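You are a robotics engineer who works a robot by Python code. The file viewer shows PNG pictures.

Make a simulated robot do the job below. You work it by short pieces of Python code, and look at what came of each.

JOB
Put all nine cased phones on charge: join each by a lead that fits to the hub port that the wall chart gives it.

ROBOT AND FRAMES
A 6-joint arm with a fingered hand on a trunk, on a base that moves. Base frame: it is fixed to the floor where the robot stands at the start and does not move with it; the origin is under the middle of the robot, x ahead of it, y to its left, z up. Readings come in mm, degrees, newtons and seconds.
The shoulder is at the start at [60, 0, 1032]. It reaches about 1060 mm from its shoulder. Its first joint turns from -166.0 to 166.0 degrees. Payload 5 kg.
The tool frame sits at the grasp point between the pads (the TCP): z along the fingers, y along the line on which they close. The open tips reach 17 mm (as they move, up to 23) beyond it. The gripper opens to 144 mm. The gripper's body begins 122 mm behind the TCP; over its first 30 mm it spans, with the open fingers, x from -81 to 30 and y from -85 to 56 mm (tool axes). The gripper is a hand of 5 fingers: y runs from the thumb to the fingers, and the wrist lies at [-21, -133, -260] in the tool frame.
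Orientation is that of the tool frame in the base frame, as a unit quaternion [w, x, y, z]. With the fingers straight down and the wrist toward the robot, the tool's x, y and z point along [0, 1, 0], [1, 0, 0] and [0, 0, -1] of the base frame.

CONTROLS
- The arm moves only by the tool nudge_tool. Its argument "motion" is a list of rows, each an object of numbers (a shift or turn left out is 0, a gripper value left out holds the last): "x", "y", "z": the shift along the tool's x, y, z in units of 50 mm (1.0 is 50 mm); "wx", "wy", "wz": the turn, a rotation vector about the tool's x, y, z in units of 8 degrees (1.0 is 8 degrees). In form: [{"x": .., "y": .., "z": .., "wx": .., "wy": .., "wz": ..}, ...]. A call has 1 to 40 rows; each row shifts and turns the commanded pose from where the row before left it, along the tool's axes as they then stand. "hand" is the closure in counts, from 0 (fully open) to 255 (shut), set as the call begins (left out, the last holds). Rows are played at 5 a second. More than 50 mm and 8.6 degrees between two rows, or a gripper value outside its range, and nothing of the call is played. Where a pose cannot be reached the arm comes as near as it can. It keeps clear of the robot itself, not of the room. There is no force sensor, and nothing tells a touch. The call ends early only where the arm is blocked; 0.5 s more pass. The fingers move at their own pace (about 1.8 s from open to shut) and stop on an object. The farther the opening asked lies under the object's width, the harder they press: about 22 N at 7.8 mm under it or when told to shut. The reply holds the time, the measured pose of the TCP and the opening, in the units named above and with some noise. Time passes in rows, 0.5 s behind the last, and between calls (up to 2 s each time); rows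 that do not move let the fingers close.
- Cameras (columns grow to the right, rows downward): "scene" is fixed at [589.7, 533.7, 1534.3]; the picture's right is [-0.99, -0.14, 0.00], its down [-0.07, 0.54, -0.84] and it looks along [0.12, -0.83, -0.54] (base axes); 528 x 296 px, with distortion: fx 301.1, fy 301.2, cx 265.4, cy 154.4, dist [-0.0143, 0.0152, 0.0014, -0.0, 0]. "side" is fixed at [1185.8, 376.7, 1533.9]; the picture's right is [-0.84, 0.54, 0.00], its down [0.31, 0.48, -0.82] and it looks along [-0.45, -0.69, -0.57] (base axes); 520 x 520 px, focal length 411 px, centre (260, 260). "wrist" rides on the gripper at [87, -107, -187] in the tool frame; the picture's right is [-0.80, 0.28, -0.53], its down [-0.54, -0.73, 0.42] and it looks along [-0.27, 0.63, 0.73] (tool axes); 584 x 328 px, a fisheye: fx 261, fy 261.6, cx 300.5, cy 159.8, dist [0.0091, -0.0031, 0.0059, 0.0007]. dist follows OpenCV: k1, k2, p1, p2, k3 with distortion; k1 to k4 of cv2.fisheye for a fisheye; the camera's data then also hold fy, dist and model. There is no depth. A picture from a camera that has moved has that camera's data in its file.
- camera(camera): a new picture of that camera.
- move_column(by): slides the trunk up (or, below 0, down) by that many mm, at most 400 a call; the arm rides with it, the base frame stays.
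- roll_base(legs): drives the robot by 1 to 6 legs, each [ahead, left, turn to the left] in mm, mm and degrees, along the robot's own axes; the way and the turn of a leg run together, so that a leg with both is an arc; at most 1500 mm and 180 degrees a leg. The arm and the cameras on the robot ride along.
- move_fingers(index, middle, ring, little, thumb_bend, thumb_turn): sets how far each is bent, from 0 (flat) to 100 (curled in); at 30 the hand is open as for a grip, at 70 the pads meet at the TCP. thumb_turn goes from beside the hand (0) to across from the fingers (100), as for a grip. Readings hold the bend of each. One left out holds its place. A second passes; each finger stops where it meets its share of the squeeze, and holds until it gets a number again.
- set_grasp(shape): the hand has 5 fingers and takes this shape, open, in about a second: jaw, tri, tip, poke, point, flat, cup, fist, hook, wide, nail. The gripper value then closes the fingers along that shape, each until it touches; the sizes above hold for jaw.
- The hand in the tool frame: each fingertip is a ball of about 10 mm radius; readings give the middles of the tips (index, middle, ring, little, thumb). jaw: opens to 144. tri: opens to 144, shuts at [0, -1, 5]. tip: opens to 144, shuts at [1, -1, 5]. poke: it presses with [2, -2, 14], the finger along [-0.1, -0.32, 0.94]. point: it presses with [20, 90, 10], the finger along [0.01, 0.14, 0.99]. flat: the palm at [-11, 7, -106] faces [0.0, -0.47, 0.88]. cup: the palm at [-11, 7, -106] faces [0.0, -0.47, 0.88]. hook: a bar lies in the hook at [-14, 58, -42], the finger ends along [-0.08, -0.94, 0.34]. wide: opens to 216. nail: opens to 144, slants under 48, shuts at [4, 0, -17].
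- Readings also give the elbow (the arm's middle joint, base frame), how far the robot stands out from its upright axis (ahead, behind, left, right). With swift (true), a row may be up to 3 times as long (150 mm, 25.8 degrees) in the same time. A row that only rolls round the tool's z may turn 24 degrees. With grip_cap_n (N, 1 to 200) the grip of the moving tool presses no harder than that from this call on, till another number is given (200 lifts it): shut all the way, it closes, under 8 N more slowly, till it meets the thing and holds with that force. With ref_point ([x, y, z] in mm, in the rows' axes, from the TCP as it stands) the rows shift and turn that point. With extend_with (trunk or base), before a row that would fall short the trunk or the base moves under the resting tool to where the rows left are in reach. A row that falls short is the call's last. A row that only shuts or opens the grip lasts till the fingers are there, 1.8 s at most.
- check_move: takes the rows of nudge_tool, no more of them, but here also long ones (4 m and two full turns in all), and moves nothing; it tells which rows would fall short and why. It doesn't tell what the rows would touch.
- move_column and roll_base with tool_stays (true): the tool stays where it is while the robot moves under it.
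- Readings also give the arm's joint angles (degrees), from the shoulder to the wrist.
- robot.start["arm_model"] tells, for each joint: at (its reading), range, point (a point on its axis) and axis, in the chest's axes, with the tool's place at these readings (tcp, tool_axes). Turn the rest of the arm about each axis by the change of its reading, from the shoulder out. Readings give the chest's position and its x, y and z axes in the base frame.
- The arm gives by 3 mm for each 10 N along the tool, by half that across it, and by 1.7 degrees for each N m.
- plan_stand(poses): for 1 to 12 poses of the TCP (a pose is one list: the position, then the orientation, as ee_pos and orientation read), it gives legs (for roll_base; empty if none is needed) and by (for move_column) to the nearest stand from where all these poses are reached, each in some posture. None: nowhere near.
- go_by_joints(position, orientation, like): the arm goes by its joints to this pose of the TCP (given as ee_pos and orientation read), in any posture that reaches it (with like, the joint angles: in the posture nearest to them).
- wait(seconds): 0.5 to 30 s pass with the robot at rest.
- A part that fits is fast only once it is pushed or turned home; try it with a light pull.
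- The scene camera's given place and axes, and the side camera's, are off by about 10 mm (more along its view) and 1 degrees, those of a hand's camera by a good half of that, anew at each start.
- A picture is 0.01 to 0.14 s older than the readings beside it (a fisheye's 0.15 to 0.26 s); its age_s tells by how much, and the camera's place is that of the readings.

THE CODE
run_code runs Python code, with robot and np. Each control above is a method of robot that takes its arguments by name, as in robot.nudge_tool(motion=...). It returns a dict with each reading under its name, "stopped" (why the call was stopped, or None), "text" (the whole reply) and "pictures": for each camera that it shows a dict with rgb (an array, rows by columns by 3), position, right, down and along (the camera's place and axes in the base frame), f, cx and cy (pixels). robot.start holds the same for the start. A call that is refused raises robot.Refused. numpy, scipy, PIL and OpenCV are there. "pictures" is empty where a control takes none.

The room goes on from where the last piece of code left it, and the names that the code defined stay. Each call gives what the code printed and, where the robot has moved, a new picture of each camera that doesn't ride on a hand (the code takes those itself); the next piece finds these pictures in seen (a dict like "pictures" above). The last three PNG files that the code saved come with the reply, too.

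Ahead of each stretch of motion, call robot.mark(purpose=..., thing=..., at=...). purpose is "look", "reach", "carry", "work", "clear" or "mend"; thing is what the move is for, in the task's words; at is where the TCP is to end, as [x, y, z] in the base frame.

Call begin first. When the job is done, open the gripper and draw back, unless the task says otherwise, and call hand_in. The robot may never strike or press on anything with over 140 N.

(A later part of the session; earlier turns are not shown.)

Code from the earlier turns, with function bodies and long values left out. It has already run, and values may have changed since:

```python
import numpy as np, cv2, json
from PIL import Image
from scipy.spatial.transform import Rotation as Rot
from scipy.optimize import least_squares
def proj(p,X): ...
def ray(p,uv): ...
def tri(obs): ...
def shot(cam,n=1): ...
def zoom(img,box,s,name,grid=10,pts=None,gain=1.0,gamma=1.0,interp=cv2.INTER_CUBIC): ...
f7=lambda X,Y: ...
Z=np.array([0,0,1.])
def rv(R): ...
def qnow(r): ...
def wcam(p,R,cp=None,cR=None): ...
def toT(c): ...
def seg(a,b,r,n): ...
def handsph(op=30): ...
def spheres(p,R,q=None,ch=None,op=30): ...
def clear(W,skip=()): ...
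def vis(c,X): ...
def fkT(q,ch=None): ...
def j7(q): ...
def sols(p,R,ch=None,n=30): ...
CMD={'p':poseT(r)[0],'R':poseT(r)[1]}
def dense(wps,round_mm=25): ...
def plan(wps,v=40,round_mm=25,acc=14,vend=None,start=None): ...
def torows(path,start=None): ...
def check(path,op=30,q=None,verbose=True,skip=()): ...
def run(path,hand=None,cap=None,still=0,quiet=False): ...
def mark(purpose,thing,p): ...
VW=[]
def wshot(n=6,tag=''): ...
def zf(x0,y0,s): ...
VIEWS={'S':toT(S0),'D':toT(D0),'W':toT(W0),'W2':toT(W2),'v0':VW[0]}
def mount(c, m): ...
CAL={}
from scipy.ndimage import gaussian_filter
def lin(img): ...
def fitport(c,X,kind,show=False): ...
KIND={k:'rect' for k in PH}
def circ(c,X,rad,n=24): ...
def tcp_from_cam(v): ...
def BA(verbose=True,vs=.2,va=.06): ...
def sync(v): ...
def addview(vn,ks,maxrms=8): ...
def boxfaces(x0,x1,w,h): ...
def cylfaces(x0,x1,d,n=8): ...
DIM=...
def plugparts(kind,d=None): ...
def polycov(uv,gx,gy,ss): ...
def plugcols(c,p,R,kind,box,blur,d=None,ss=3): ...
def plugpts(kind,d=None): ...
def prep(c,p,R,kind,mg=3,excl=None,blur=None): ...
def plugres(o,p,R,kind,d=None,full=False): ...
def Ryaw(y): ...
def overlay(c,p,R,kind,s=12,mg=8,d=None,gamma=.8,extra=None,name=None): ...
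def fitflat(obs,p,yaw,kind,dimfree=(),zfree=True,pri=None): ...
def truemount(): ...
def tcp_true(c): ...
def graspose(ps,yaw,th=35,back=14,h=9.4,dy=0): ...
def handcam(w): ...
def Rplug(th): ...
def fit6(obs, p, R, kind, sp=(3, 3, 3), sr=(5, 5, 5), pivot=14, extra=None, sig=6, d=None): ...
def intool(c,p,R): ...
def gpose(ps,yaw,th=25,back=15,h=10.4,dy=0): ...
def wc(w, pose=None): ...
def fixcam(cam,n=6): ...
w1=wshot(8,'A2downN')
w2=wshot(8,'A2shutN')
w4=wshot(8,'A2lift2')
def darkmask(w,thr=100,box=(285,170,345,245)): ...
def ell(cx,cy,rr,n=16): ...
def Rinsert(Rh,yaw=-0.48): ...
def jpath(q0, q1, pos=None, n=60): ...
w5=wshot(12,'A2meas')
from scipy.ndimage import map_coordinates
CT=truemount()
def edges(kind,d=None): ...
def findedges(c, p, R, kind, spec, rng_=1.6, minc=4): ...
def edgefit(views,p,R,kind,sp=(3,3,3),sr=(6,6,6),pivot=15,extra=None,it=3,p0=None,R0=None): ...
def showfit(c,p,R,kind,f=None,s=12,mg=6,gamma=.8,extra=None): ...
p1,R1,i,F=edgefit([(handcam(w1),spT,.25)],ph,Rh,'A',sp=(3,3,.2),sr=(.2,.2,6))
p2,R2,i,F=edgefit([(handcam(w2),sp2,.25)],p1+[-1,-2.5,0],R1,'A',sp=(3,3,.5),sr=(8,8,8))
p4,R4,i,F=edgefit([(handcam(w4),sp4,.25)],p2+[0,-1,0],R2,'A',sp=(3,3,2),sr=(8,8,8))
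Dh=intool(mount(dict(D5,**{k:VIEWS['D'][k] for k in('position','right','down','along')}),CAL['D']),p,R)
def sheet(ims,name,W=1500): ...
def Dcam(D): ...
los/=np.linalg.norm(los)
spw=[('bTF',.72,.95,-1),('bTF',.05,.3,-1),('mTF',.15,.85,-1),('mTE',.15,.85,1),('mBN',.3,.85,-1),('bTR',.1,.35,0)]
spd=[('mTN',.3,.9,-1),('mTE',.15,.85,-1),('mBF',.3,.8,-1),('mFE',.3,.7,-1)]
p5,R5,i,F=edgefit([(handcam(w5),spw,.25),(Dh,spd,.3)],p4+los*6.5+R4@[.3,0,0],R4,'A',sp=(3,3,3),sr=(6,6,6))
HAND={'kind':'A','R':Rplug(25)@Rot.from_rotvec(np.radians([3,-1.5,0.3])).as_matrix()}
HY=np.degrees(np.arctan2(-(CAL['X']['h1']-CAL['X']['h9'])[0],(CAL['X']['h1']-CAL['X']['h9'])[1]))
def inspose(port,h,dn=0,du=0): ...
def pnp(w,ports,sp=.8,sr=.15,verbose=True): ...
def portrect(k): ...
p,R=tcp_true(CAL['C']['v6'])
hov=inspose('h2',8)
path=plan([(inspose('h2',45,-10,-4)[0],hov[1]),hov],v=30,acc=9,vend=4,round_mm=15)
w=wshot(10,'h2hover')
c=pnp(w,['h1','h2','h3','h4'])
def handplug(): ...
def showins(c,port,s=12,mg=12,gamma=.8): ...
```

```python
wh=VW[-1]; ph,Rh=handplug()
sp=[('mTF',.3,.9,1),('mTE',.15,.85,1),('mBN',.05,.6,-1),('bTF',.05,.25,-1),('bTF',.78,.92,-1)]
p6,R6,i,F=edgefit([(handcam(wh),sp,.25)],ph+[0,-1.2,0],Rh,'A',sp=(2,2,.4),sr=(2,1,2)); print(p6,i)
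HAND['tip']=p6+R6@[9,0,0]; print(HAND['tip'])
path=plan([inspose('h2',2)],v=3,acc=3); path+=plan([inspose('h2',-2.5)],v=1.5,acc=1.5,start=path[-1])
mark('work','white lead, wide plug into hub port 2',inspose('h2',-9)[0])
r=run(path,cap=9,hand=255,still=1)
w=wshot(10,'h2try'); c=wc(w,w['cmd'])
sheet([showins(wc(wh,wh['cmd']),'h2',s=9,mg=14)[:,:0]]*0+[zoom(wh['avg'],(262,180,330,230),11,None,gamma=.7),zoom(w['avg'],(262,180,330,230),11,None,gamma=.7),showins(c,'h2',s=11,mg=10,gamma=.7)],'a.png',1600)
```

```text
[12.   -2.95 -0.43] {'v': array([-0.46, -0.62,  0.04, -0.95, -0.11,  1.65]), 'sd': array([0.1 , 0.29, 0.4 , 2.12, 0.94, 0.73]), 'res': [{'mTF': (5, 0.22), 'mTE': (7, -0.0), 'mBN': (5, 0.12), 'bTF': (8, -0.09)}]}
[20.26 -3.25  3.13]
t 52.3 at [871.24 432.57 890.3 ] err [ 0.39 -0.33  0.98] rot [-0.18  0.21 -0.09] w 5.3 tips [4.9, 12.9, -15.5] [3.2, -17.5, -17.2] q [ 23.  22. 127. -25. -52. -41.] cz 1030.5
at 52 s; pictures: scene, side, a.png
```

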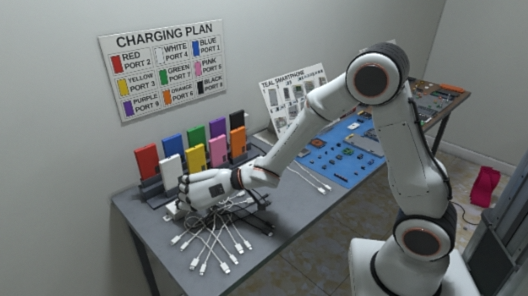

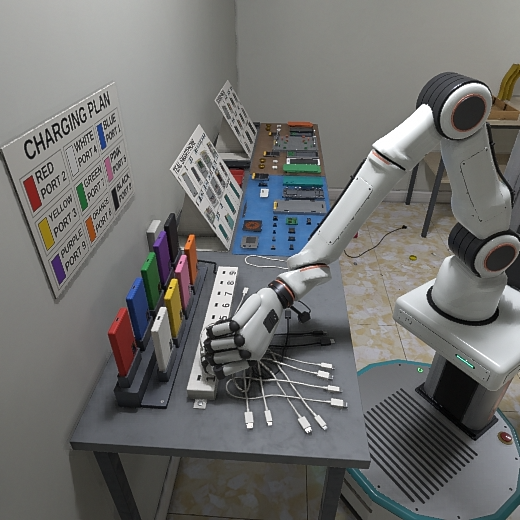

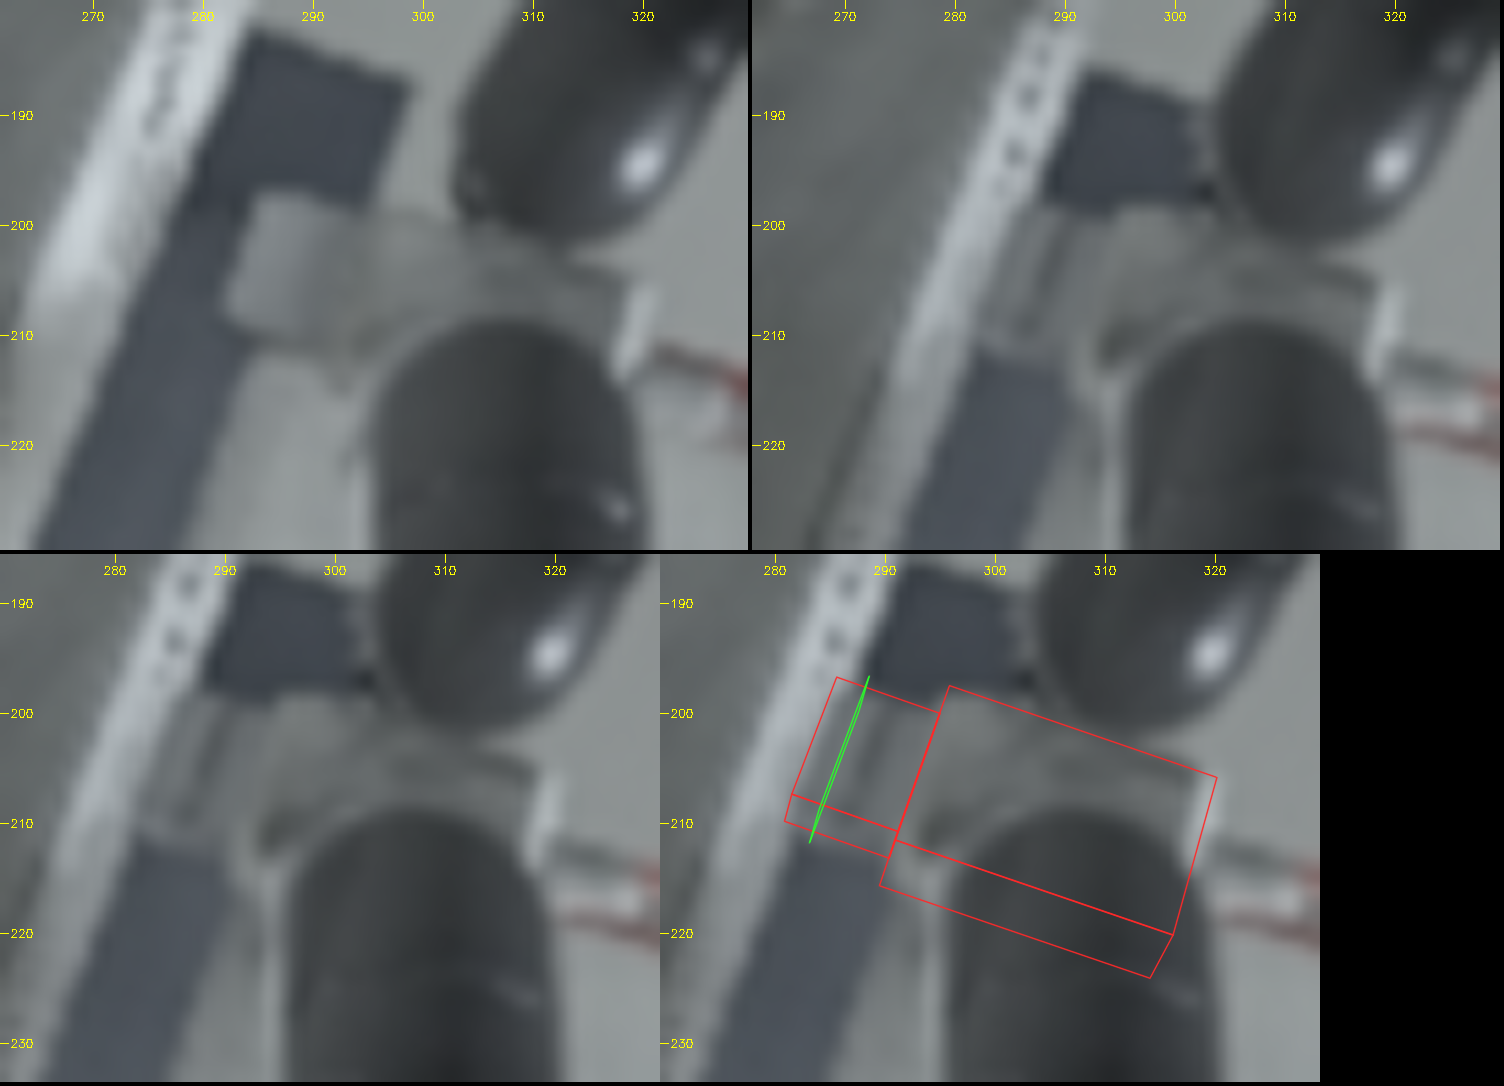

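```python
path=plan([inspose('h2',-5.5)],v=1.5,acc=1.5)
r=run(path,still=1)
w=wshot(10,'h2try2')
sheet([zoom(v['avg'],(262,180,330,230),11,None,gamma=.7) for v in VW[-2:]],'a.png',1600)
```

```text
t 53.6 at [870.3  432.98 889.5 ] err [-0.55  0.08  3.18] rot [-0.24  0.29 -0.26] w 5.3 tips [4.0, 13.0, -14.8] [2.5, -18.2, -17.2] q [ 23.  22. 127. -25. -53. -41.] cz 1030.5
at 54 s; pictures: scene, side, a.png
```

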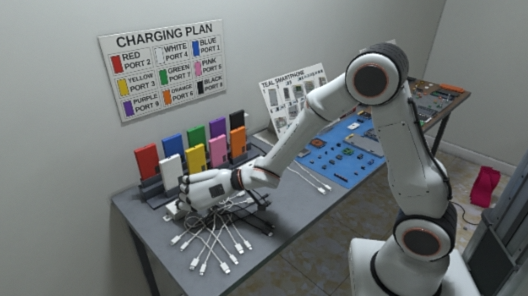

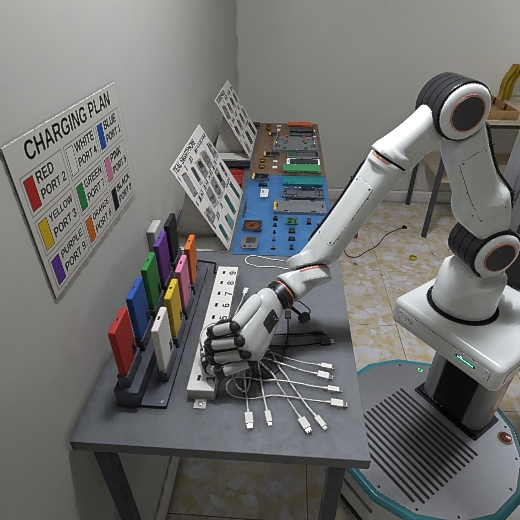

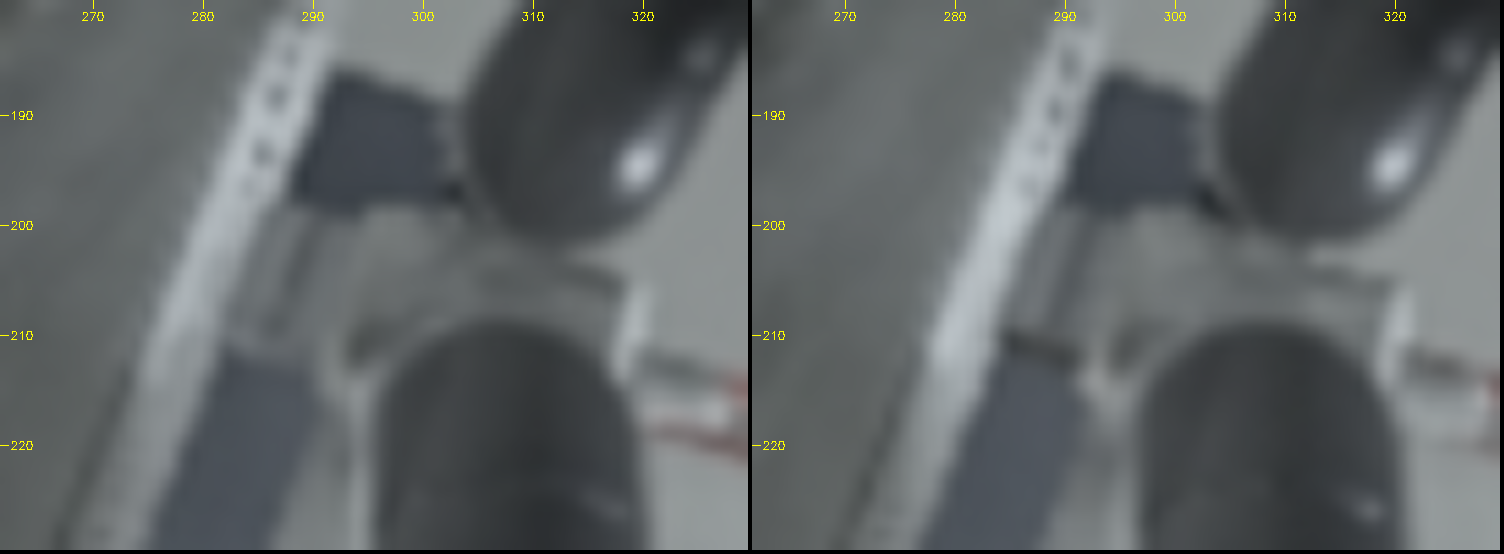

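```python
def fitball(w,c0,r0,arc,pol=-1):
    g=w['avg'].mean(2); P=[]; c=np.array(c0,float)
    for it in range(2):
        P=[]
        for a in np.radians(np.linspace(arc[0],arc[1],14)):
            n=np.array([np.cos(a),np.sin(a)]); s=np.arange(r0-2.2,r0+2.2,.05); f=lambda o:map_coordinates(g,(c+(s+o)[:,None]*n).T[::-1],order=3)
            gr=f(.5)-f(-.5); i=gr.argmax()
            if 0<i<len(s)-1: P.append(c+s[i]*n)
        P=np.array(P); c=least_squares(lambda c:np.linalg.norm(P-c,axis=1)-r0,c,loss='soft_l1',f_scale=.2).x
    return c,np.round(np.std(np.linalg.norm(P-c,axis=1)-r0),2)
def onplane(c,uv,p0,n):
    d=ray(c,uv)[0]; return c['position']+d*((p0-c['position'])@n)/(d@n)
for nm,w,ci,ct in [('w1',w1,(318,182),(305,229)),('w2',w2,(313,191),(307.5,221)),('w4',w4,(313,191),(308,220)),('w5',w5,(312.5,190.5),(307.5,220)),('wh',wh,(312.5,192),(308,221))]:
    a,ea=fitball(w,ci,10.,(40,130)); b,eb=fitball(w,ct,12.4,(-140,-50))
    A=onplane(CT,a,np.array([0,0,-15.5]),Z); B=onplane(CT,b,np.array([0,0,-17.5]),Z); print(nm,a,ea,b,eb,A,B,'mid',(A+B)/2,'gap',np.linalg.norm(A-B).round(1))
for nm,p,R in [('w1',p1,R1),('w2',p2,R2),('w4',p4,R4),('w5',p5,R5),('wh',p6,R6)]:
    uv=proj(CT,p+R@[-14,0,0])[0]; print(nm,uv,[onplane(CT,uv,np.array([0,y,0.]),np.array([0,1.,0])).round(1).tolist() for y in(-2,-3,-4,-5)])
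```

```text
w1 [318.02 180.45] 0.12 [304.55 228.27] 0.24 [  3.11  25.99 -15.5 ] [  2.74 -25.25 -17.5 ] mid [  2.92   0.37 -16.5 ] gap 51.3
w2 [313.22 190.38] 0.35 [307.07 220.41] 0.14 [  4.77  13.38 -15.5 ] [  2.71 -17.64 -17.5 ] mid [  3.74  -2.13 -16.5 ] gap 31.2
w4 [313.12 191.52] 0.51 [307.01 219.84] 0.1 [  4.52  12.25 -15.5 ] [  2.92 -17.19 -17.5 ] mid [  3.72  -2.47 -16.5 ] gap 29.6
w5 [313.69 191.04] 0.21 [306.79 220.91] 0.15 [  4.11  13.04 -15.5 ] [  2.82 -18.19 -17.5 ] mid [  3.47  -2.58 -16.5 ] gap 31.3
wh [313.44 191.96] 0.11 [307.35 220.83] 0.1 [  4.08  12.03 -15.5 ] [  2.34 -17.86 -17.5 ] mid [  3.21  -2.91 -16.5 ] gap 30.0
w1 [310.01 206.73] [[1.9, -2.0, -13.5], [2.7, -3.0, -15.1], [3.5, -4.0, -16.6], [4.3, -5.0, -18.2]]
w2 [309.22 208.91] [[0.1, -2.0, -9.8], [0.9, -3.0, -11.4], [1.7, -4.0, -12.9], [2.5, -5.0, -14.5]]
w4 [308.83 210.69] [[-1.6, -2.0, -6.8], [-0.7, -3.0, -8.5], [0.1, -4.0, -10.1], [0.9, -5.0, -11.7]]
w5 [307.15 210.47] [[-0.5, -2.0, -5.7], [0.3, -3.0, -7.3], [1.2, -4.0, -8.9], [2.0, -5.0, -10.6]]
wh [307.52 211.03] [[-1.2, -2.0, -5.2], [-0.4, -3.0, -6.8], [0.4, -4.0, -8.4], [1.2, -5.0, -10.1]]
at 54 s; pictures: none, as the robot has not moved
```

```python
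def warpmatch(cref,c,X,nrm,half,srch=2.5,ss=3,blur=0.0):
    # render the plane patch round X from the reference view into view c and find its shift in pixels
    X=np.array(X,float); nrm=np.array(nrm,float); a=np.array([0,1.,0]); b=np.cross(nrm,a)
    cs=proj(c,[X+i*half[0]*a+j*half[1]*b for i in(-1,1) for j in(-1,1)]); H,W=c['avg'].shape[:2]
    x0,y0=np.floor(cs.min(0)).astype(int)-4; x1,y1=np.ceil(cs.max(0)).astype(int)+5
    if x0<0 or y0<0 or x1>W or y1>H: return None
    gx,gy=np.meshgrid((np.arange(x0*ss,x1*ss)+.5)/ss-.5,(np.arange(y0*ss,y1*ss)+.5)/ss-.5); d=ray(c,np.c_[gx.ravel(),gy.ravel()])
    Wp=c['position']+d*(((X-c['position'])@nrm)/(d@nrm))[:,None]; uv=proj(cref,Wp)
    T=map_coordinates(cref['avg'].mean(2),uv.T[::-1],order=1,mode='nearest').reshape(gx.shape)
    ins=((np.abs((Wp-X)@a)<=half[0])&(np.abs((Wp-X)@b)<=half[1])).reshape(gx.shape)
    if blur: T=gaussian_filter(T,blur*ss)
    ds=lambda A:A.reshape(y1-y0,ss,x1-x0,ss).mean((1,3)); T=ds(T); m=ds(ins.astype(float))>.4
    if m.sum()<12: return None
    yy,xx=np.nonzero(m); t=T[m]; g=c['avg'].mean(2)[max(y0-4,0):y1+4,max(x0-4,0):x1+4]; ox,oy=x0-max(x0-4,0),y0-max(y0-4,0)
    A=np.c_[np.ones(len(t)),xx-xx.mean(),yy-yy.mean()]; Q=np.linalg.qr(A)[0]; dt=lambda v:v-Q@(Q.T@v); t=dt(t); t/=np.linalg.norm(t)+1e-9
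    from scipy.ndimage import spline_filter
    gs=spline_filter(g)
    def f(s):
        v=dt(map_coordinates(gs,[yy+oy+s[1],xx+ox+s[0]],order=3,prefilter=False,mode='nearest')); return v/(np.linalg.norm(v)+1e-9)-t
    gr=np.arange(-srch,srch+.01,.5); s0=min(((i,j) for i in gr for j in gr),key=lambda s:(f(s)**2).sum())
    so=least_squares(f,np.array(s0)+1e-3,diff_step=None,jac=lambda s:np.array([(f(s+e)-f(s-e))/.1 for e in .05*np.eye(2)]).T)
    return proj(c,X)[0]+so.x,so.x,1-so.cost
c6=CAL['C']['v6']
for nm,uv in [('white',(276,202.5)),('yellow',(285,268))]: print(nm,onplane(c6,uv,np.array([935,0,0.]),np.array([1.,0,0])))
cW2=CAL['C']['W2']; zc=zf(100,25,5); cS=CAL['C']['S']
for nm,a,b in [('white',zc(679,303),f7(385,591)),('yellow',zc(740,432),f7(548,514)),('pink',zc(806,577),f7(695,443)),('orange',zc(880,727),f7(829,379))]:
    print(nm,tri([(cW2,a),(cS,b)]))
for w in VW[-3:]:
    c=wc(w,w['cmd']); print(w['tag'])
    for k in range(1,5):
        X=CAL['X']['h%d'%k]+[-11,0,0]; ref=CAL['C']['v1']
        print('  h',k,warpmatch(ref,c,X,[0,0,1],(16,19),blur=.7))
```

```text
white [935.   415.94 899.03]
yellow [935.   320.54 899.71]
white (array([935.75, 415.59, 900.25]), [array([0.  , 0.01]), array([ 0.02, -0.01])])
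yellow (array([935.  , 321.67, 899.63]), [array([-0.01,  0.03]), array([ 0.01, -0.03])])
pink (array([933.55, 227.28, 898.91]), [array([ 0.33, -0.3 ]), array([0.25, 0.21])])
orange (array([931.21, 134.6 , 900.38]), [array([ 0.27, -0.24]), array([0.2 , 0.15])])
h2hover
  h 1 (array([290.57, 155.71]), array([-0.55, -1.12]), np.float64(0.709522767990608))
  h 2 (array([273.7, 205.1]), array([-2.51, 12.63]), np.float64(0.4400160631462665))
  h 3 (array([257.72, 236.9 ]), array([-0.26,  0.21]), np.float64(0.7603454249068081))
  h 4 (array([235.36, 289.56]), array([-1.3 ,  0.51]), np.float64(0.7319639859724301))
h2try
  h 1 (array([301.78, 155.03]), array([ 0.4 , -6.36]), np.float64(0.5398552367384253))
  h 2 (array([291.81, 194.68]), array([ 4.16, -3.13]), np.float64(0.5807264613536657))
  h 3 (array([267.86, 244.21]), array([-2.82,  1.29]), np.float64(0.7875968776754257))
  h 4 (array([248.67, 296.61]), array([-1.91,  0.43]), np.float64(0.39958819382890076))
h2try2
  h 1 (array([304.18, 165.39]), array([-0.11,  2.99]), np.float64(0.4462053104561401))
  h 2 (array([293.55, 191.23]), array([ 2.62, -7.72]), np.float64(0.6787494570643284))
  h 3 (array([271.02, 242.71]), array([-3.32, -1.53]), np.float64(0.6008568444162272))
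  h 4 (array([253.37, 305.26]), array([-1.23,  7.6 ]), np.float64(0.6260658069362056))
at 54 s; pictures: none, as the robot has not moved
```

```python
mark('mend','white lead, wide plug (missed port 2, measure again)',inspose('h2',38)[0])
r=run(plan([inspose('h2',38)],v=16,acc=8),still=2)
w=wshot(10,'h2up'); c=pnp(w,['h1','h2','h3','h4'])
sheet([zoom(w['avg'],(205,130,345,320),5,None,gamma=.7,grid=20,pts=proj(c,[CAL['X']['h%d'%k] for k in range(1,6)])),overlay(handcam(w),*handplug(),'A',s=9,mg=5,gamma=.7)],'a.png',1700)
```

```text
t 54.9 at [871.03 433.17 930.7 ] err [0.19 0.27 0.88] rot [-0.14  0.39 -0.02] w 5.4 tips [4.0, 13.0, -14.8] [4.1, -18.1, -16.8] q [ 23.  16. 127. -30. -47. -37.] cz 1030.4
pnp-cmd [-0.19 -0.79  1.5 ] [-0.15  0.17 -0.03] read-cmd [-0.29 -0.2   0.97] sd [0.35 0.14 0.11] {'h1': ([0.05, 0.1], 4), 'h2': ([-0.17, -0.08], 4), 'h3': ([0.06, -0.07], 7), 'h4': ([-0.01, 0.08], 3)}
at 55 s; pictures: scene, side, a.png
```

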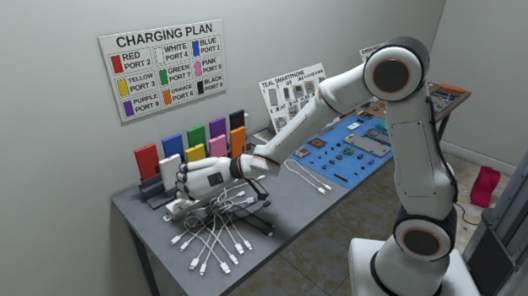

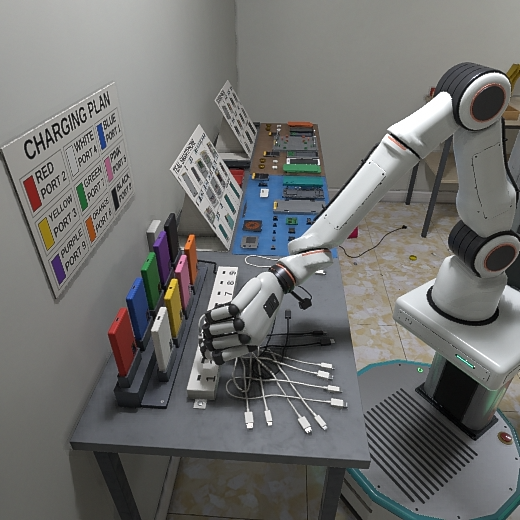

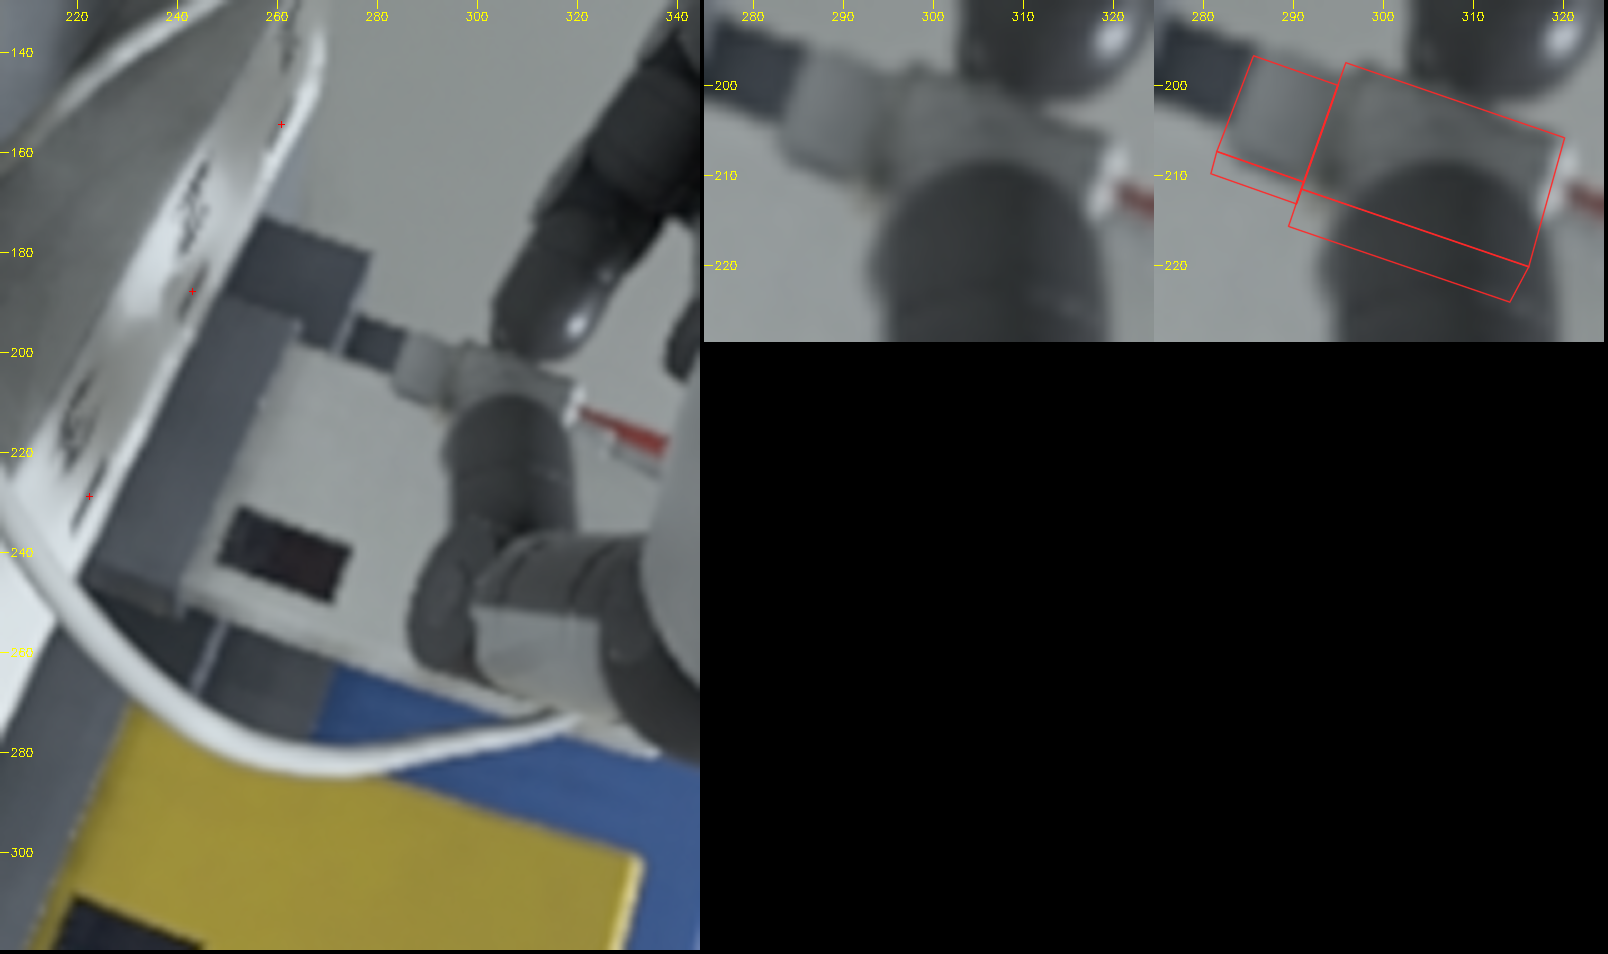

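```python
wu=VW[-1]; cu=c; D=Dcam(toT(shot('side',10))); ph,Rh=handplug()
sp=[('mTF',.45,.9,-1),('mTE',.1,.5,1),('mTE',.7,.95,-1),('mTN',.1,.8,-1),('bTF',.08,.25,-1),('bTF',.78,.92,-1)]
p7,R7,i,F=edgefit([(handcam(wu),sp,.25)],ph+[.5,0,0],Rh,'A',sp=(2,2,.4),sr=(1,1,2)); print(p7,i,p7+R7@[9,0,0])
p,R=cu['pose']
sheet([showfit(D,p+R@p7,R@R7,'A',s=10,mg=14,gamma=.7,extra=[portrect('h2')]),showfit(handcam(wu),p7,R7,'A',F[0],s=9,mg=4,gamma=.7)],'a.png',1700)
```

```text
[12.04 -2.62 -1.14] {'v': array([ -0.7 ,  -0.22,   0.22, -16.77,  -0.76,  -1.43]), 'sd': array([0.1 , 0.4 , 0.48, 5.05, 1.35, 0.78]), 'res': [{'mTF': (4, 0.51), 'mTE': (6, -0.01), 'mTN': (6, 0.28), 'bTF': (8, 0.02)}]} [20.35 -2.45  2.31]
at 55 s; pictures: a.png
```

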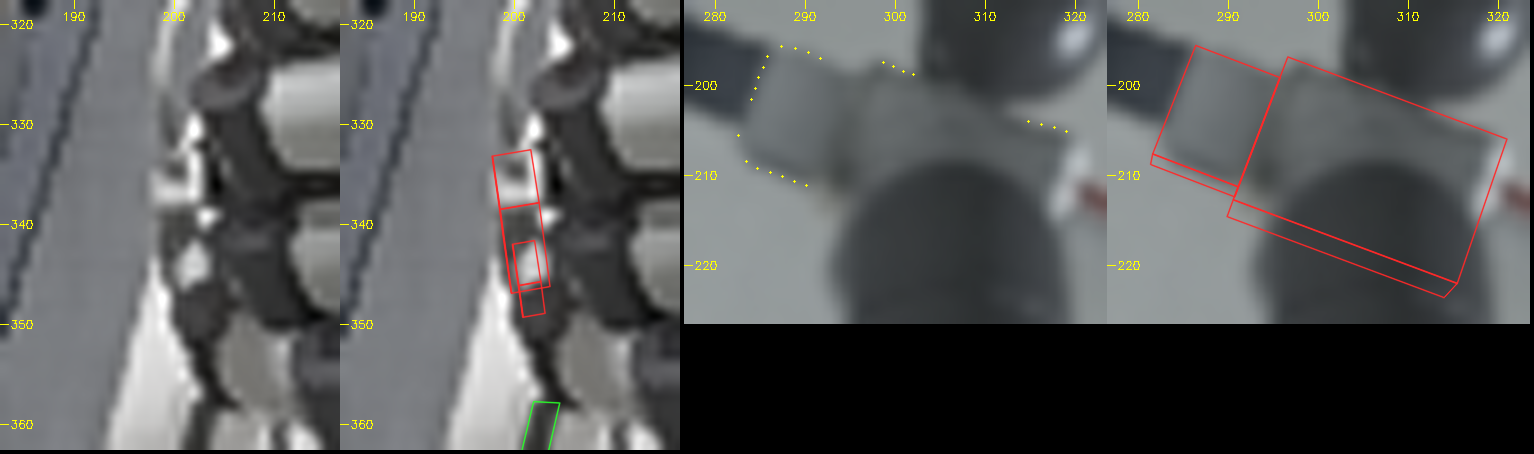

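```python
Dh=intool(D,*cu['pose'])
sp=[('mTF',.45,.9,-1),('mTE',.1,.5,1),('mTE',.7,.95,-1),('mBN',.1,.8,-1),('bTF',.08,.25,-1),('bTF',.78,.92,-1)]
Rb=Rplug(25)@Rot.from_rotvec(np.radians([1,-1,0])).as_matrix()
p7,R7,i,F=edgefit([(handcam(wu),sp,.25),(Dh,[('bBR',.12,.4,0)],.25)],p7,R7,'A',sp=(2,1.5,1.5),sr=(.5,1.2,3),p0=p7,R0=Rb); print(p7,i,p7+R7@[9,0,0],np.degrees(rv(Rplug(25).T@R7)),'pinch',p7+R7@[-14,0,0])
sheet([showfit(Dh,p7,R7,'A',F[1],s=14,mg=5,gamma=.7),showfit(handcam(wu),p7,R7,'A',F[0],s=9,mg=4,gamma=.7)],'a.png',1700)
```

```text
[11.74 -1.46 -0.1 ] {'v': array([ 0.18, -0.23, -1.17,  0.05, -0.45, -3.62]), 'sd': array([0.14, 0.32, 0.47, 0.5 , 1.26, 0.86]), 'res': [{'mTF': (4, -0.07), 'mTE': (5, -0.07), 'mBN': (6, -0.17), 'bTF': (7, -0.16)}, {'bBR': (2, -0.05)}]} [19.97 -0.89  3.5 ] [ 1.08 -1.42 -3.62] pinch [-1.06 -2.35 -5.7 ]
at 55 s; pictures: a.png
```

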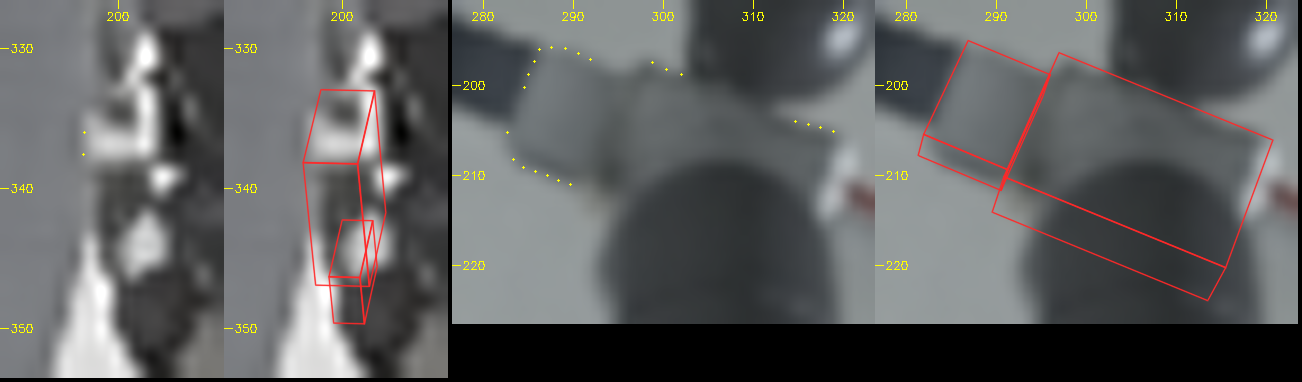

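```python
for gam in(1.,2.2):
    Dg=dict(Dh); Dg['avg']=255*(Dh['avg']/255)**gam
    p8,R8,i,F=edgefit([(handcam(wu),sp,.25),(Dg,[('bBR',.12,.4,0),('bBF',.72,.97,-1)],.2)],p7,R7,'A',sp=(2,1.5,1.5),sr=(.5,4,3),p0=p7,R0=Rb); print(p8,i,p8+R8@[9,0,0],np.degrees(rv(Rplug(25).T@R8)),'pinch',p8+R8@[-14,0,0])
np.set_printoptions(linewidth=200)
print(D['avg'].mean(2)[331:353,194:206].round().astype(int))
```

```text
[12.53 -2.57 -1.92] {'v': array([ 0.06,  1.35,  0.51,  0.09, -5.54, -0.81]), 'sd': array([0.13, 0.2 , 0.24, 0.51, 1.32, 0.88]), 'res': [{'mTF': (4, -0.19), 'mTE': (5, -0.0), 'mBN': (6, -0.26), 'bTF': (7, -0.18)}, {'bBR': (2, -0.03), 'bBF': (2, -0.05)}]} [21.07 -2.42  0.94] [ 1.1  -6.53 -0.86] pinch [-0.74 -2.79 -6.35]
[12.53 -2.56 -1.92] {'v': array([ 0.05,  1.4 ,  0.61,  0.09, -5.15, -1.04]), 'sd': array([0.13, 0.21, 0.25, 0.51, 1.33, 0.9 ]), 'res': [{'mTF': (4, -0.18), 'mTE': (5, -0.01), 'mBN': (6, -0.25), 'bTF': (7, -0.19)}, {'bBR': (2, -0.05), 'bBF': (2, -0.04)}]} [21.05 -2.38  0.99] [ 1.1  -6.14 -1.09] pinch [-0.71 -2.84 -6.44]
[[ 90  93  95 100 102  60  53 149 254  75  27  29]
 [ 90  91  94  98 100  76  65 194  91  19  51  29]
 [ 91  91  93  95  97  89 116 141 194  48  39  36]
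 [ 91  92  95  94  93  75  59  97 242  62  16  71]
 [ 89  92  92  91 135  98  56  82 212  66   8  56]
 [ 90  95  92  89 149 162 146 142 212  70   1  20]
 [ 91  94  91  89 148 192 191 186 217  66  14  20]
 [ 92  94  93  92 116 114 111  92 100  73  36  25]
 [ 93  94  95  95  88  58  52  43  82 238 139  37]
 [ 95  95  96  98 103  55  43  39  59 146  49  24]
 [ 94  96  96 100  99  44  44  38  46  44  29  37]
 [ 93  95  92  96  98  42  55  53 136  57  32  39]
 [ 95  96  92  95 116  43  50 134 192 117  42  32]
 [ 91  91  90  93 177  61  88 165 183 149  40  41]
 [ 94  94  90  86 192  64  86 165 184 120  40  43]
 [ 94  95  87 113 221 124  64 126  60  37  27  30]
 [ 95  93  87 150 216 241  60  42  33  30  31  26]
 [ 95  92  87 188 213 241  63  39  37  33  31  21]
 [ 95  89  86 198 213 208  51  38  39  38  25  28]
 [ 96  88 118 211 218 235  69  33  38  37  28  27]
 [ 93  88 164 216 212 225 160  38  32  28  19  52]
 [ 90  90 197 211 206 213 216  66  14  18  42  87]]
at 55 s; pictures: none, as the robot has not moved
```

```python
HAND['tip']=np.array([20.35,-1.4,2.6]); HAND['R']=Rplug(25)@Rot.from_rotvec(np.radians([1,-2.5,-2.5])).as_matrix()
CMD['p'],CMD['R']=cu['pose']
path=plan([inspose('h2',3)],v=14,acc=7,vend=3); path+=plan([inspose('h2',-3.5)],v=1.7,acc=1.7,start=path[-1]); check(path,op=12)
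mark('work','white lead, wide plug into hub port 2',inspose('h2',-9)[0])
r=run(path,still=1)
w=wshot(10,'h2try3')
sheet([showins(wc(w,w['cmd']),'h2',s=11,mg=10,gamma=.7)],'a.png',1600)
```

```text
rows 9 ikerr 0.0 qend [ 21.  21. 128. -20. -50. -48.] qmin [ 21.  17. 127. -29. -50. -48.] qmax [ 23.  21. 128. -20. -48. -39.] dq [1. 1. 0. 3. 1. 3.]
  clear {'table': (12.0, 74, 8), 'hub': (2.1, 0, 8), 'front': (46.4, 0, 4), 'rack': (24.4, 0, 4)}
t 57.8 at [870.98 432.75 887.2 ] err [-0.18  0.92 -0.99] rot [-0.08 -0.33 -0.02] w 5.5 tips [4.0, 13.0, -14.8] [3.4, -17.5, -17.3] q [ 21.  22. 128. -19. -51. -48.] cz 1030.5
at 58 s; pictures: scene, side, a.png
```

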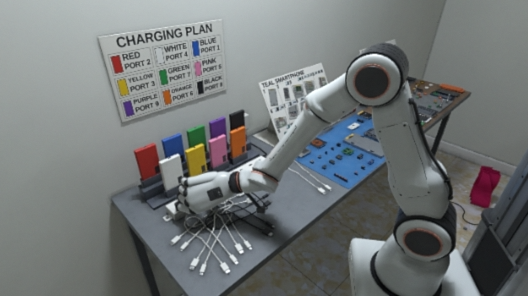

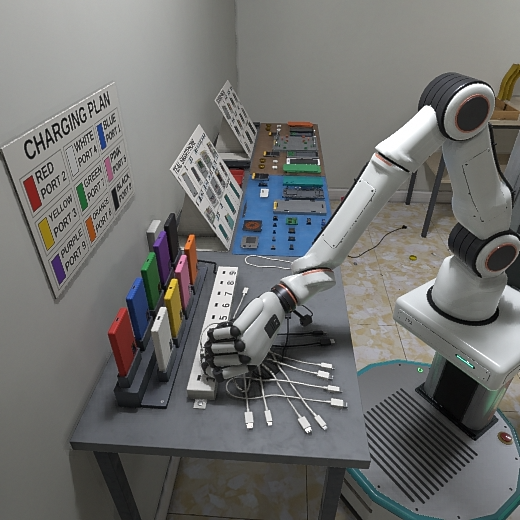

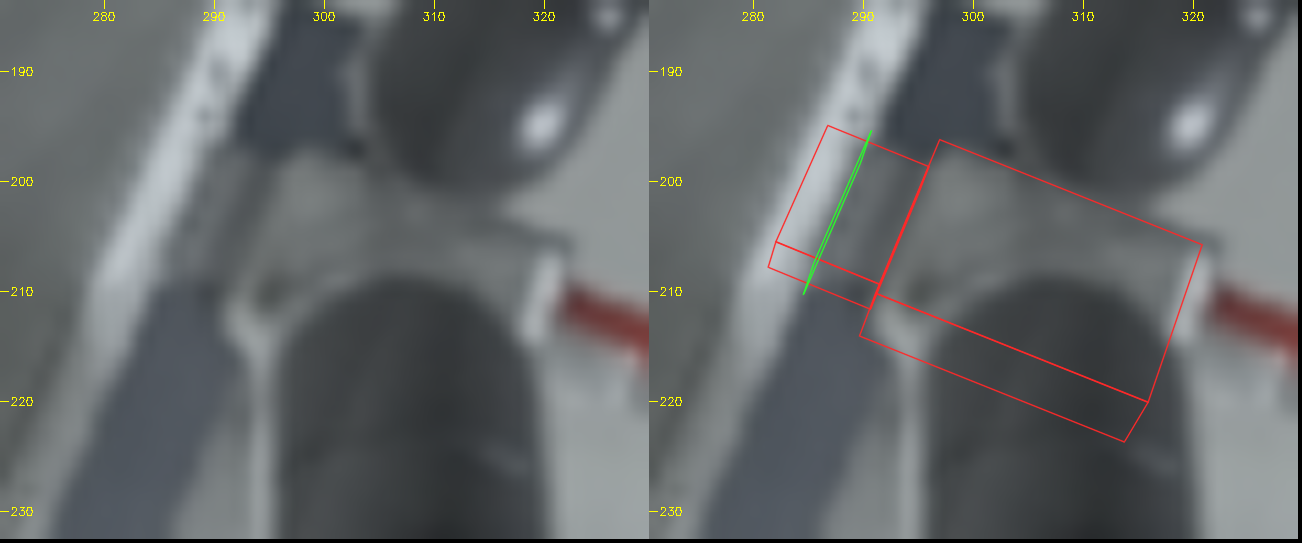

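```python
path=plan([inspose('h2',-10.5)],v=2,acc=2)
r=run(path,still=1)
w=wshot(10,'h2push')
sheet([showins(wc(w,w['cmd']),'h2',s=11,mg=10,gamma=.7)],'a.png',1600)
```

```text
t 59.0 at [871.88 432.06 881.2 ] err [0.73 0.22 0.01] rot [-0.08 -0.33 -0.02] w 5.7 tips [4.8, 13.2, -15.1] [1.8, -18.0, -16.6] q [ 21.  23. 128. -18. -52. -49.] cz 1030.4
at 59 s; pictures: scene, side, a.png
```

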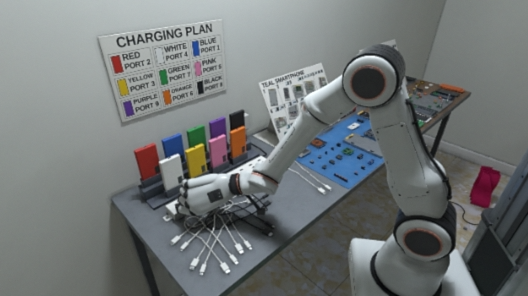

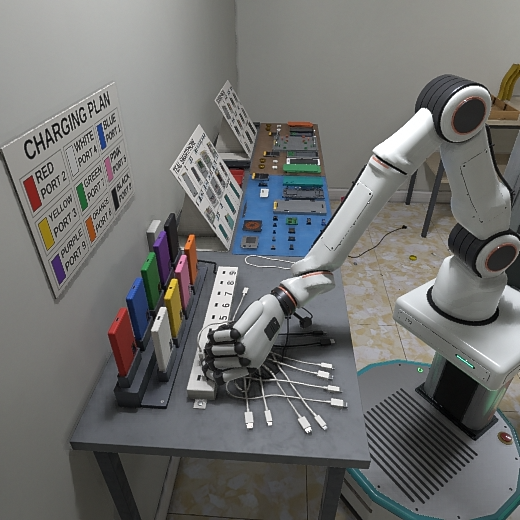

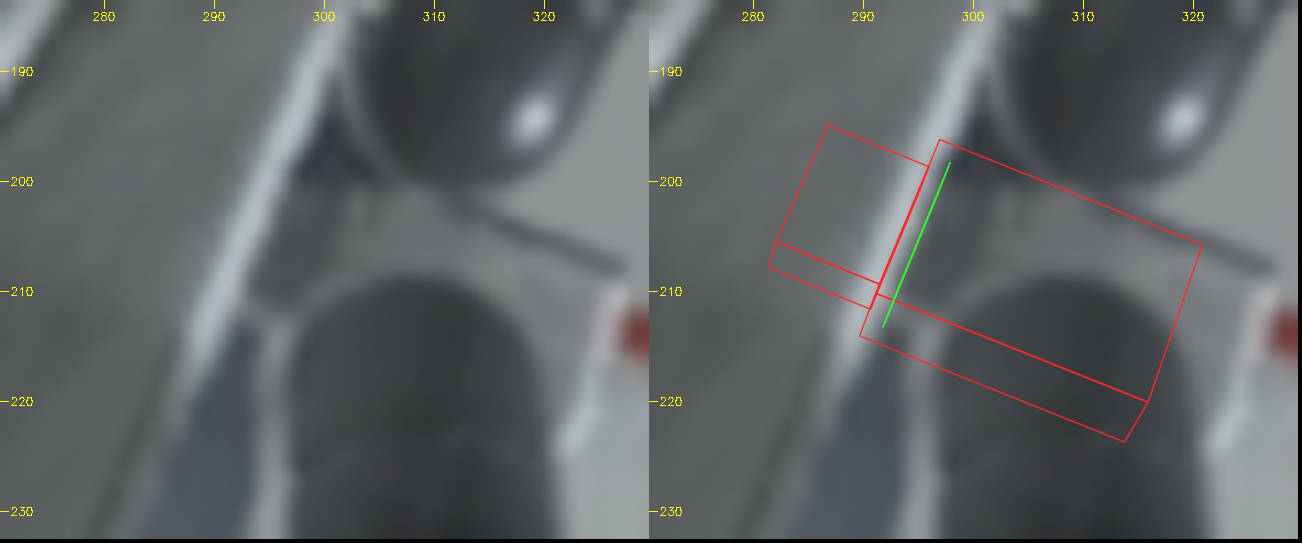

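```python
p0=CMD['p'].copy(); R0=CMD['R']
tgt=p0+[10,-2.3,8.5]
mark('work','white lead, wide plug (full grip to press it home)',tgt)
r=run([(p0+[1,-1,1],R0),(p0+[4,-2.3,4.5],R0),(p0+[8.5,-2.3,7.5],R0),(tgt,R0)],hand=225)
w=wshot(8,'h2open'); D=Dcam(toT(shot('side',8)))
u,v=proj(D,CAL['X']['h2']+[0,0,20])[0]
sheet([zoom(w['avg'],(270,170,345,245),9,None,gamma=.7),zoom(D['avg'],(u-20,v-25,u+20,v+20),14,None,gamma=.7)],'a.png',1600)
```

```text
t 60.8 at [881.95 431.06 888.2 ] err [ 0.79  1.53 -1.49] rot [-0.13 -0.18 -0.02] w 18.2 tips [4.1, 20.4, -16.0] [3.0, -19.5, -18.0] q [ 22.  23. 126. -20. -50. -48.] cz 1030.4
at 61 s; pictures: scene, side, a.png
```

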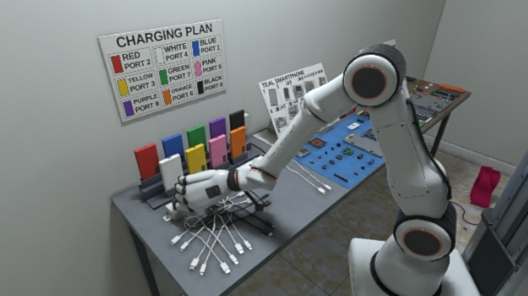

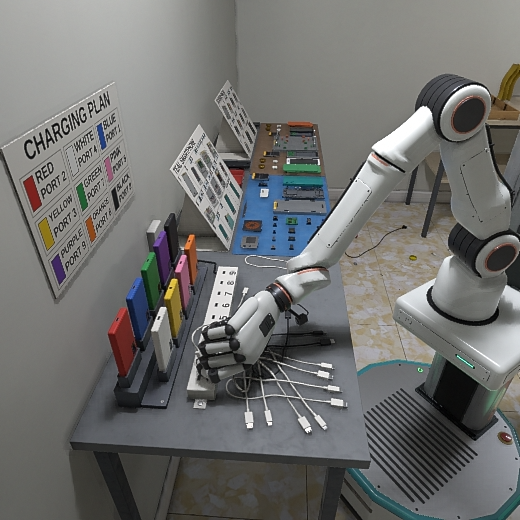

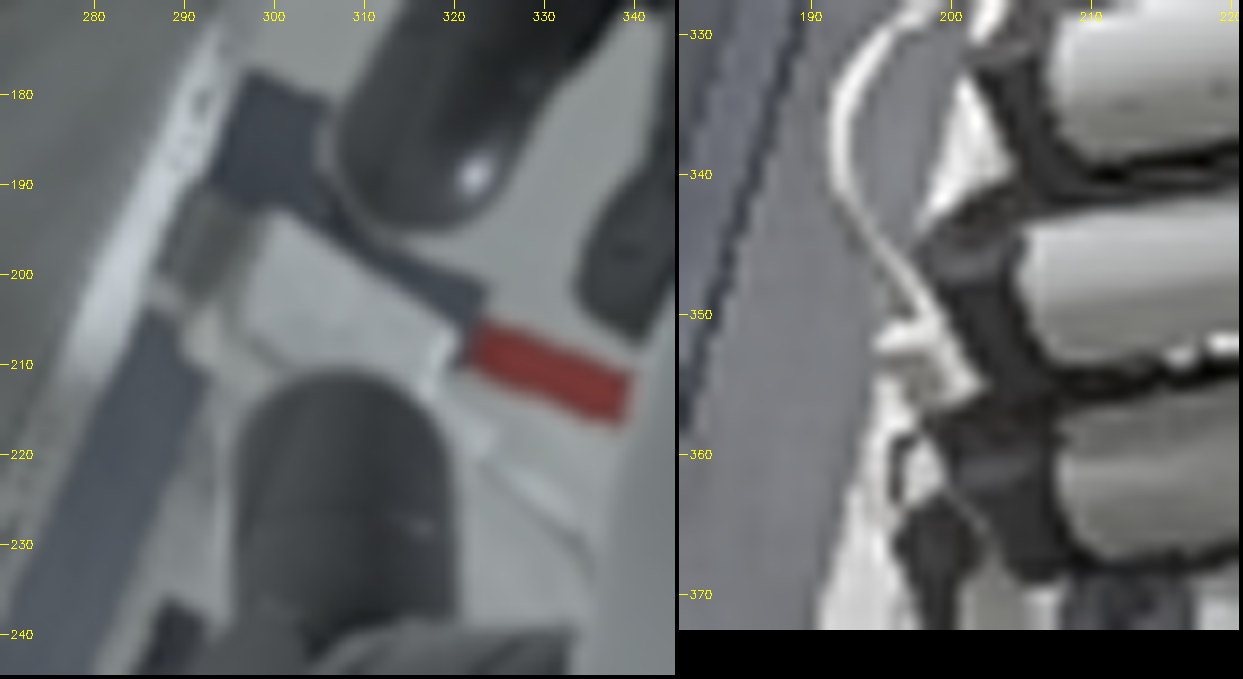

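```python
wo=VW[-1]; c=wc(wo,wo['cmd']); Rv=Ryaw(HY)@np.c_[[0,0,-1.],[0,-1.,0],[-1.,0,0]]
R0=Rot.from_rotvec(np.radians([0,16,0])).as_matrix()@Rv; p0=CAL['X']['h2']+[0,0,-2.5]-R0[:,0]*9
sp=[('bTF',.08,.92,1),('bTE',.1,.6,1),('mTF',.1,.45,1),('bTR',.08,.3,1)]
ex=lambda p,R:(p+R[:,0]*7.5-CAL['X']['h2'])[:2]/.6
pp,RR,i,F=edgefit([(c,sp,.25)],p0,R0,'A',sp=(3,3,3),sr=(4,8,8),extra=ex,pivot=-9); print(pp+RR[:,0]*9-CAL['X']['h2'],np.degrees(rv(RR@Rv.T)),i)
sheet([showfit(D,pp,RR,'A',s=12,mg=6,gamma=.7),showfit(c,pp,RR,'A',F[0],s=9,mg=4,gamma=.7,extra=[portrect('h2')])],'a.png',1700)
```

```text
[-0.03 -1.29 -1.  ] [ 0.23 22.08 -0.68] {'v': array([-1.44,  1.29,  0.43,  0.64, -6.08, -0.28]), 'sd': array([0.25, 0.59, 0.83, 3.6 , 1.02, 0.79]), 'res': [{'bTF': (17, -0.02), 'bTE': (7, -0.0), 'mTF': (2, 0.24), 'bTR': (3, -0.01)}]}
at 61 s; pictures: a.png
```

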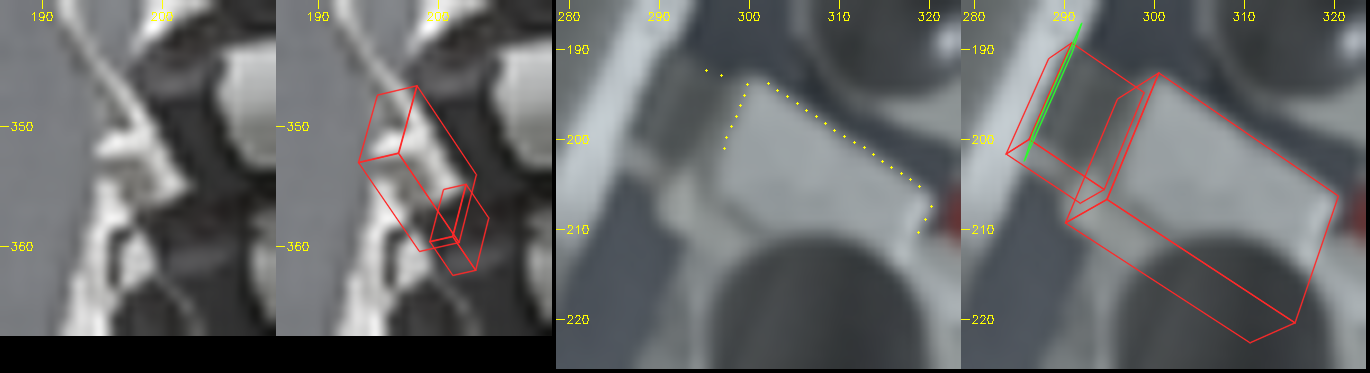

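```python
BALL=np.array([3.5,-1.2,-16.8]); R0=CMD['R']; tipw=CAL['X']['h2']+[0,-.4,-1.]
def at(lean,dz=0,Lp=23.): return tipw+Lp*np.array([np.sin(np.radians(lean)),0,np.cos(np.radians(lean))])+[0,0,dz]-R0@BALL,R0
print(CMD['p']+R0@BALL-CAL['X']['h2'],at(19)[0]-CMD['p'])
r=run(plan([at(19)],v=4,acc=4))
r=run([],hand=255,cap=10,still=2)
w=wshot(8,'h2re'); 
path=[at(l,dz) for l,dz in[(16,-.6),(12,-1.1),(8,-1.5),(4,-1.8),(0,-2.)]]
r=run(path)
w=wshot(8,'h2re2'); D=Dcam(toT(shot('side',8)))
u,v=proj(D,CAL['X']['h2']+[0,0,20])[0]
sheet([zoom(x['avg'],(275,180,335,235),9,None,gamma=.7) for x in VW[-2:]]+[zoom(D['avg'],(u-16,v-22,u+16,v+16),13,None,gamma=.7)],'a.png',1600)
```

```text
[-1.48 -1.2  20.96] [ 8.97  0.8  -0.22]
t 61.8 at [890.44 430.   888.1 ] err [ 0.32 -0.34 -1.37] rot [-0.13 -0.18 -0.02] w 17.2 tips [4.0, 19.3, -14.7] [3.0, -19.5, -18.0] q [ 22.  24. 125. -21. -50. -47.] cz 1030.5
t 63.1 at [890.32 430.15 888.4 ] err [ 0.2  -0.18 -1.07] rot [-0.14 -0.26 -0.2 ] w 10.2 tips [3.8, 15.4, -15.5] [2.6, -16.7, -18.2] q [ 22.  24. 125. -21. -50. -47.] cz 1030.5
t 64.4 at [884.08 432.06 889.6 ] err [1.45 1.72 0.87] rot [-0.01 -0.24  0.06] w 9.6 tips [3.8, 15.4, -15.5] [2.6, -16.7, -18.2] q [ 22.  23. 126. -20. -50. -48.] cz 1030.5
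at 64 s; pictures: scene, side, a.png
```

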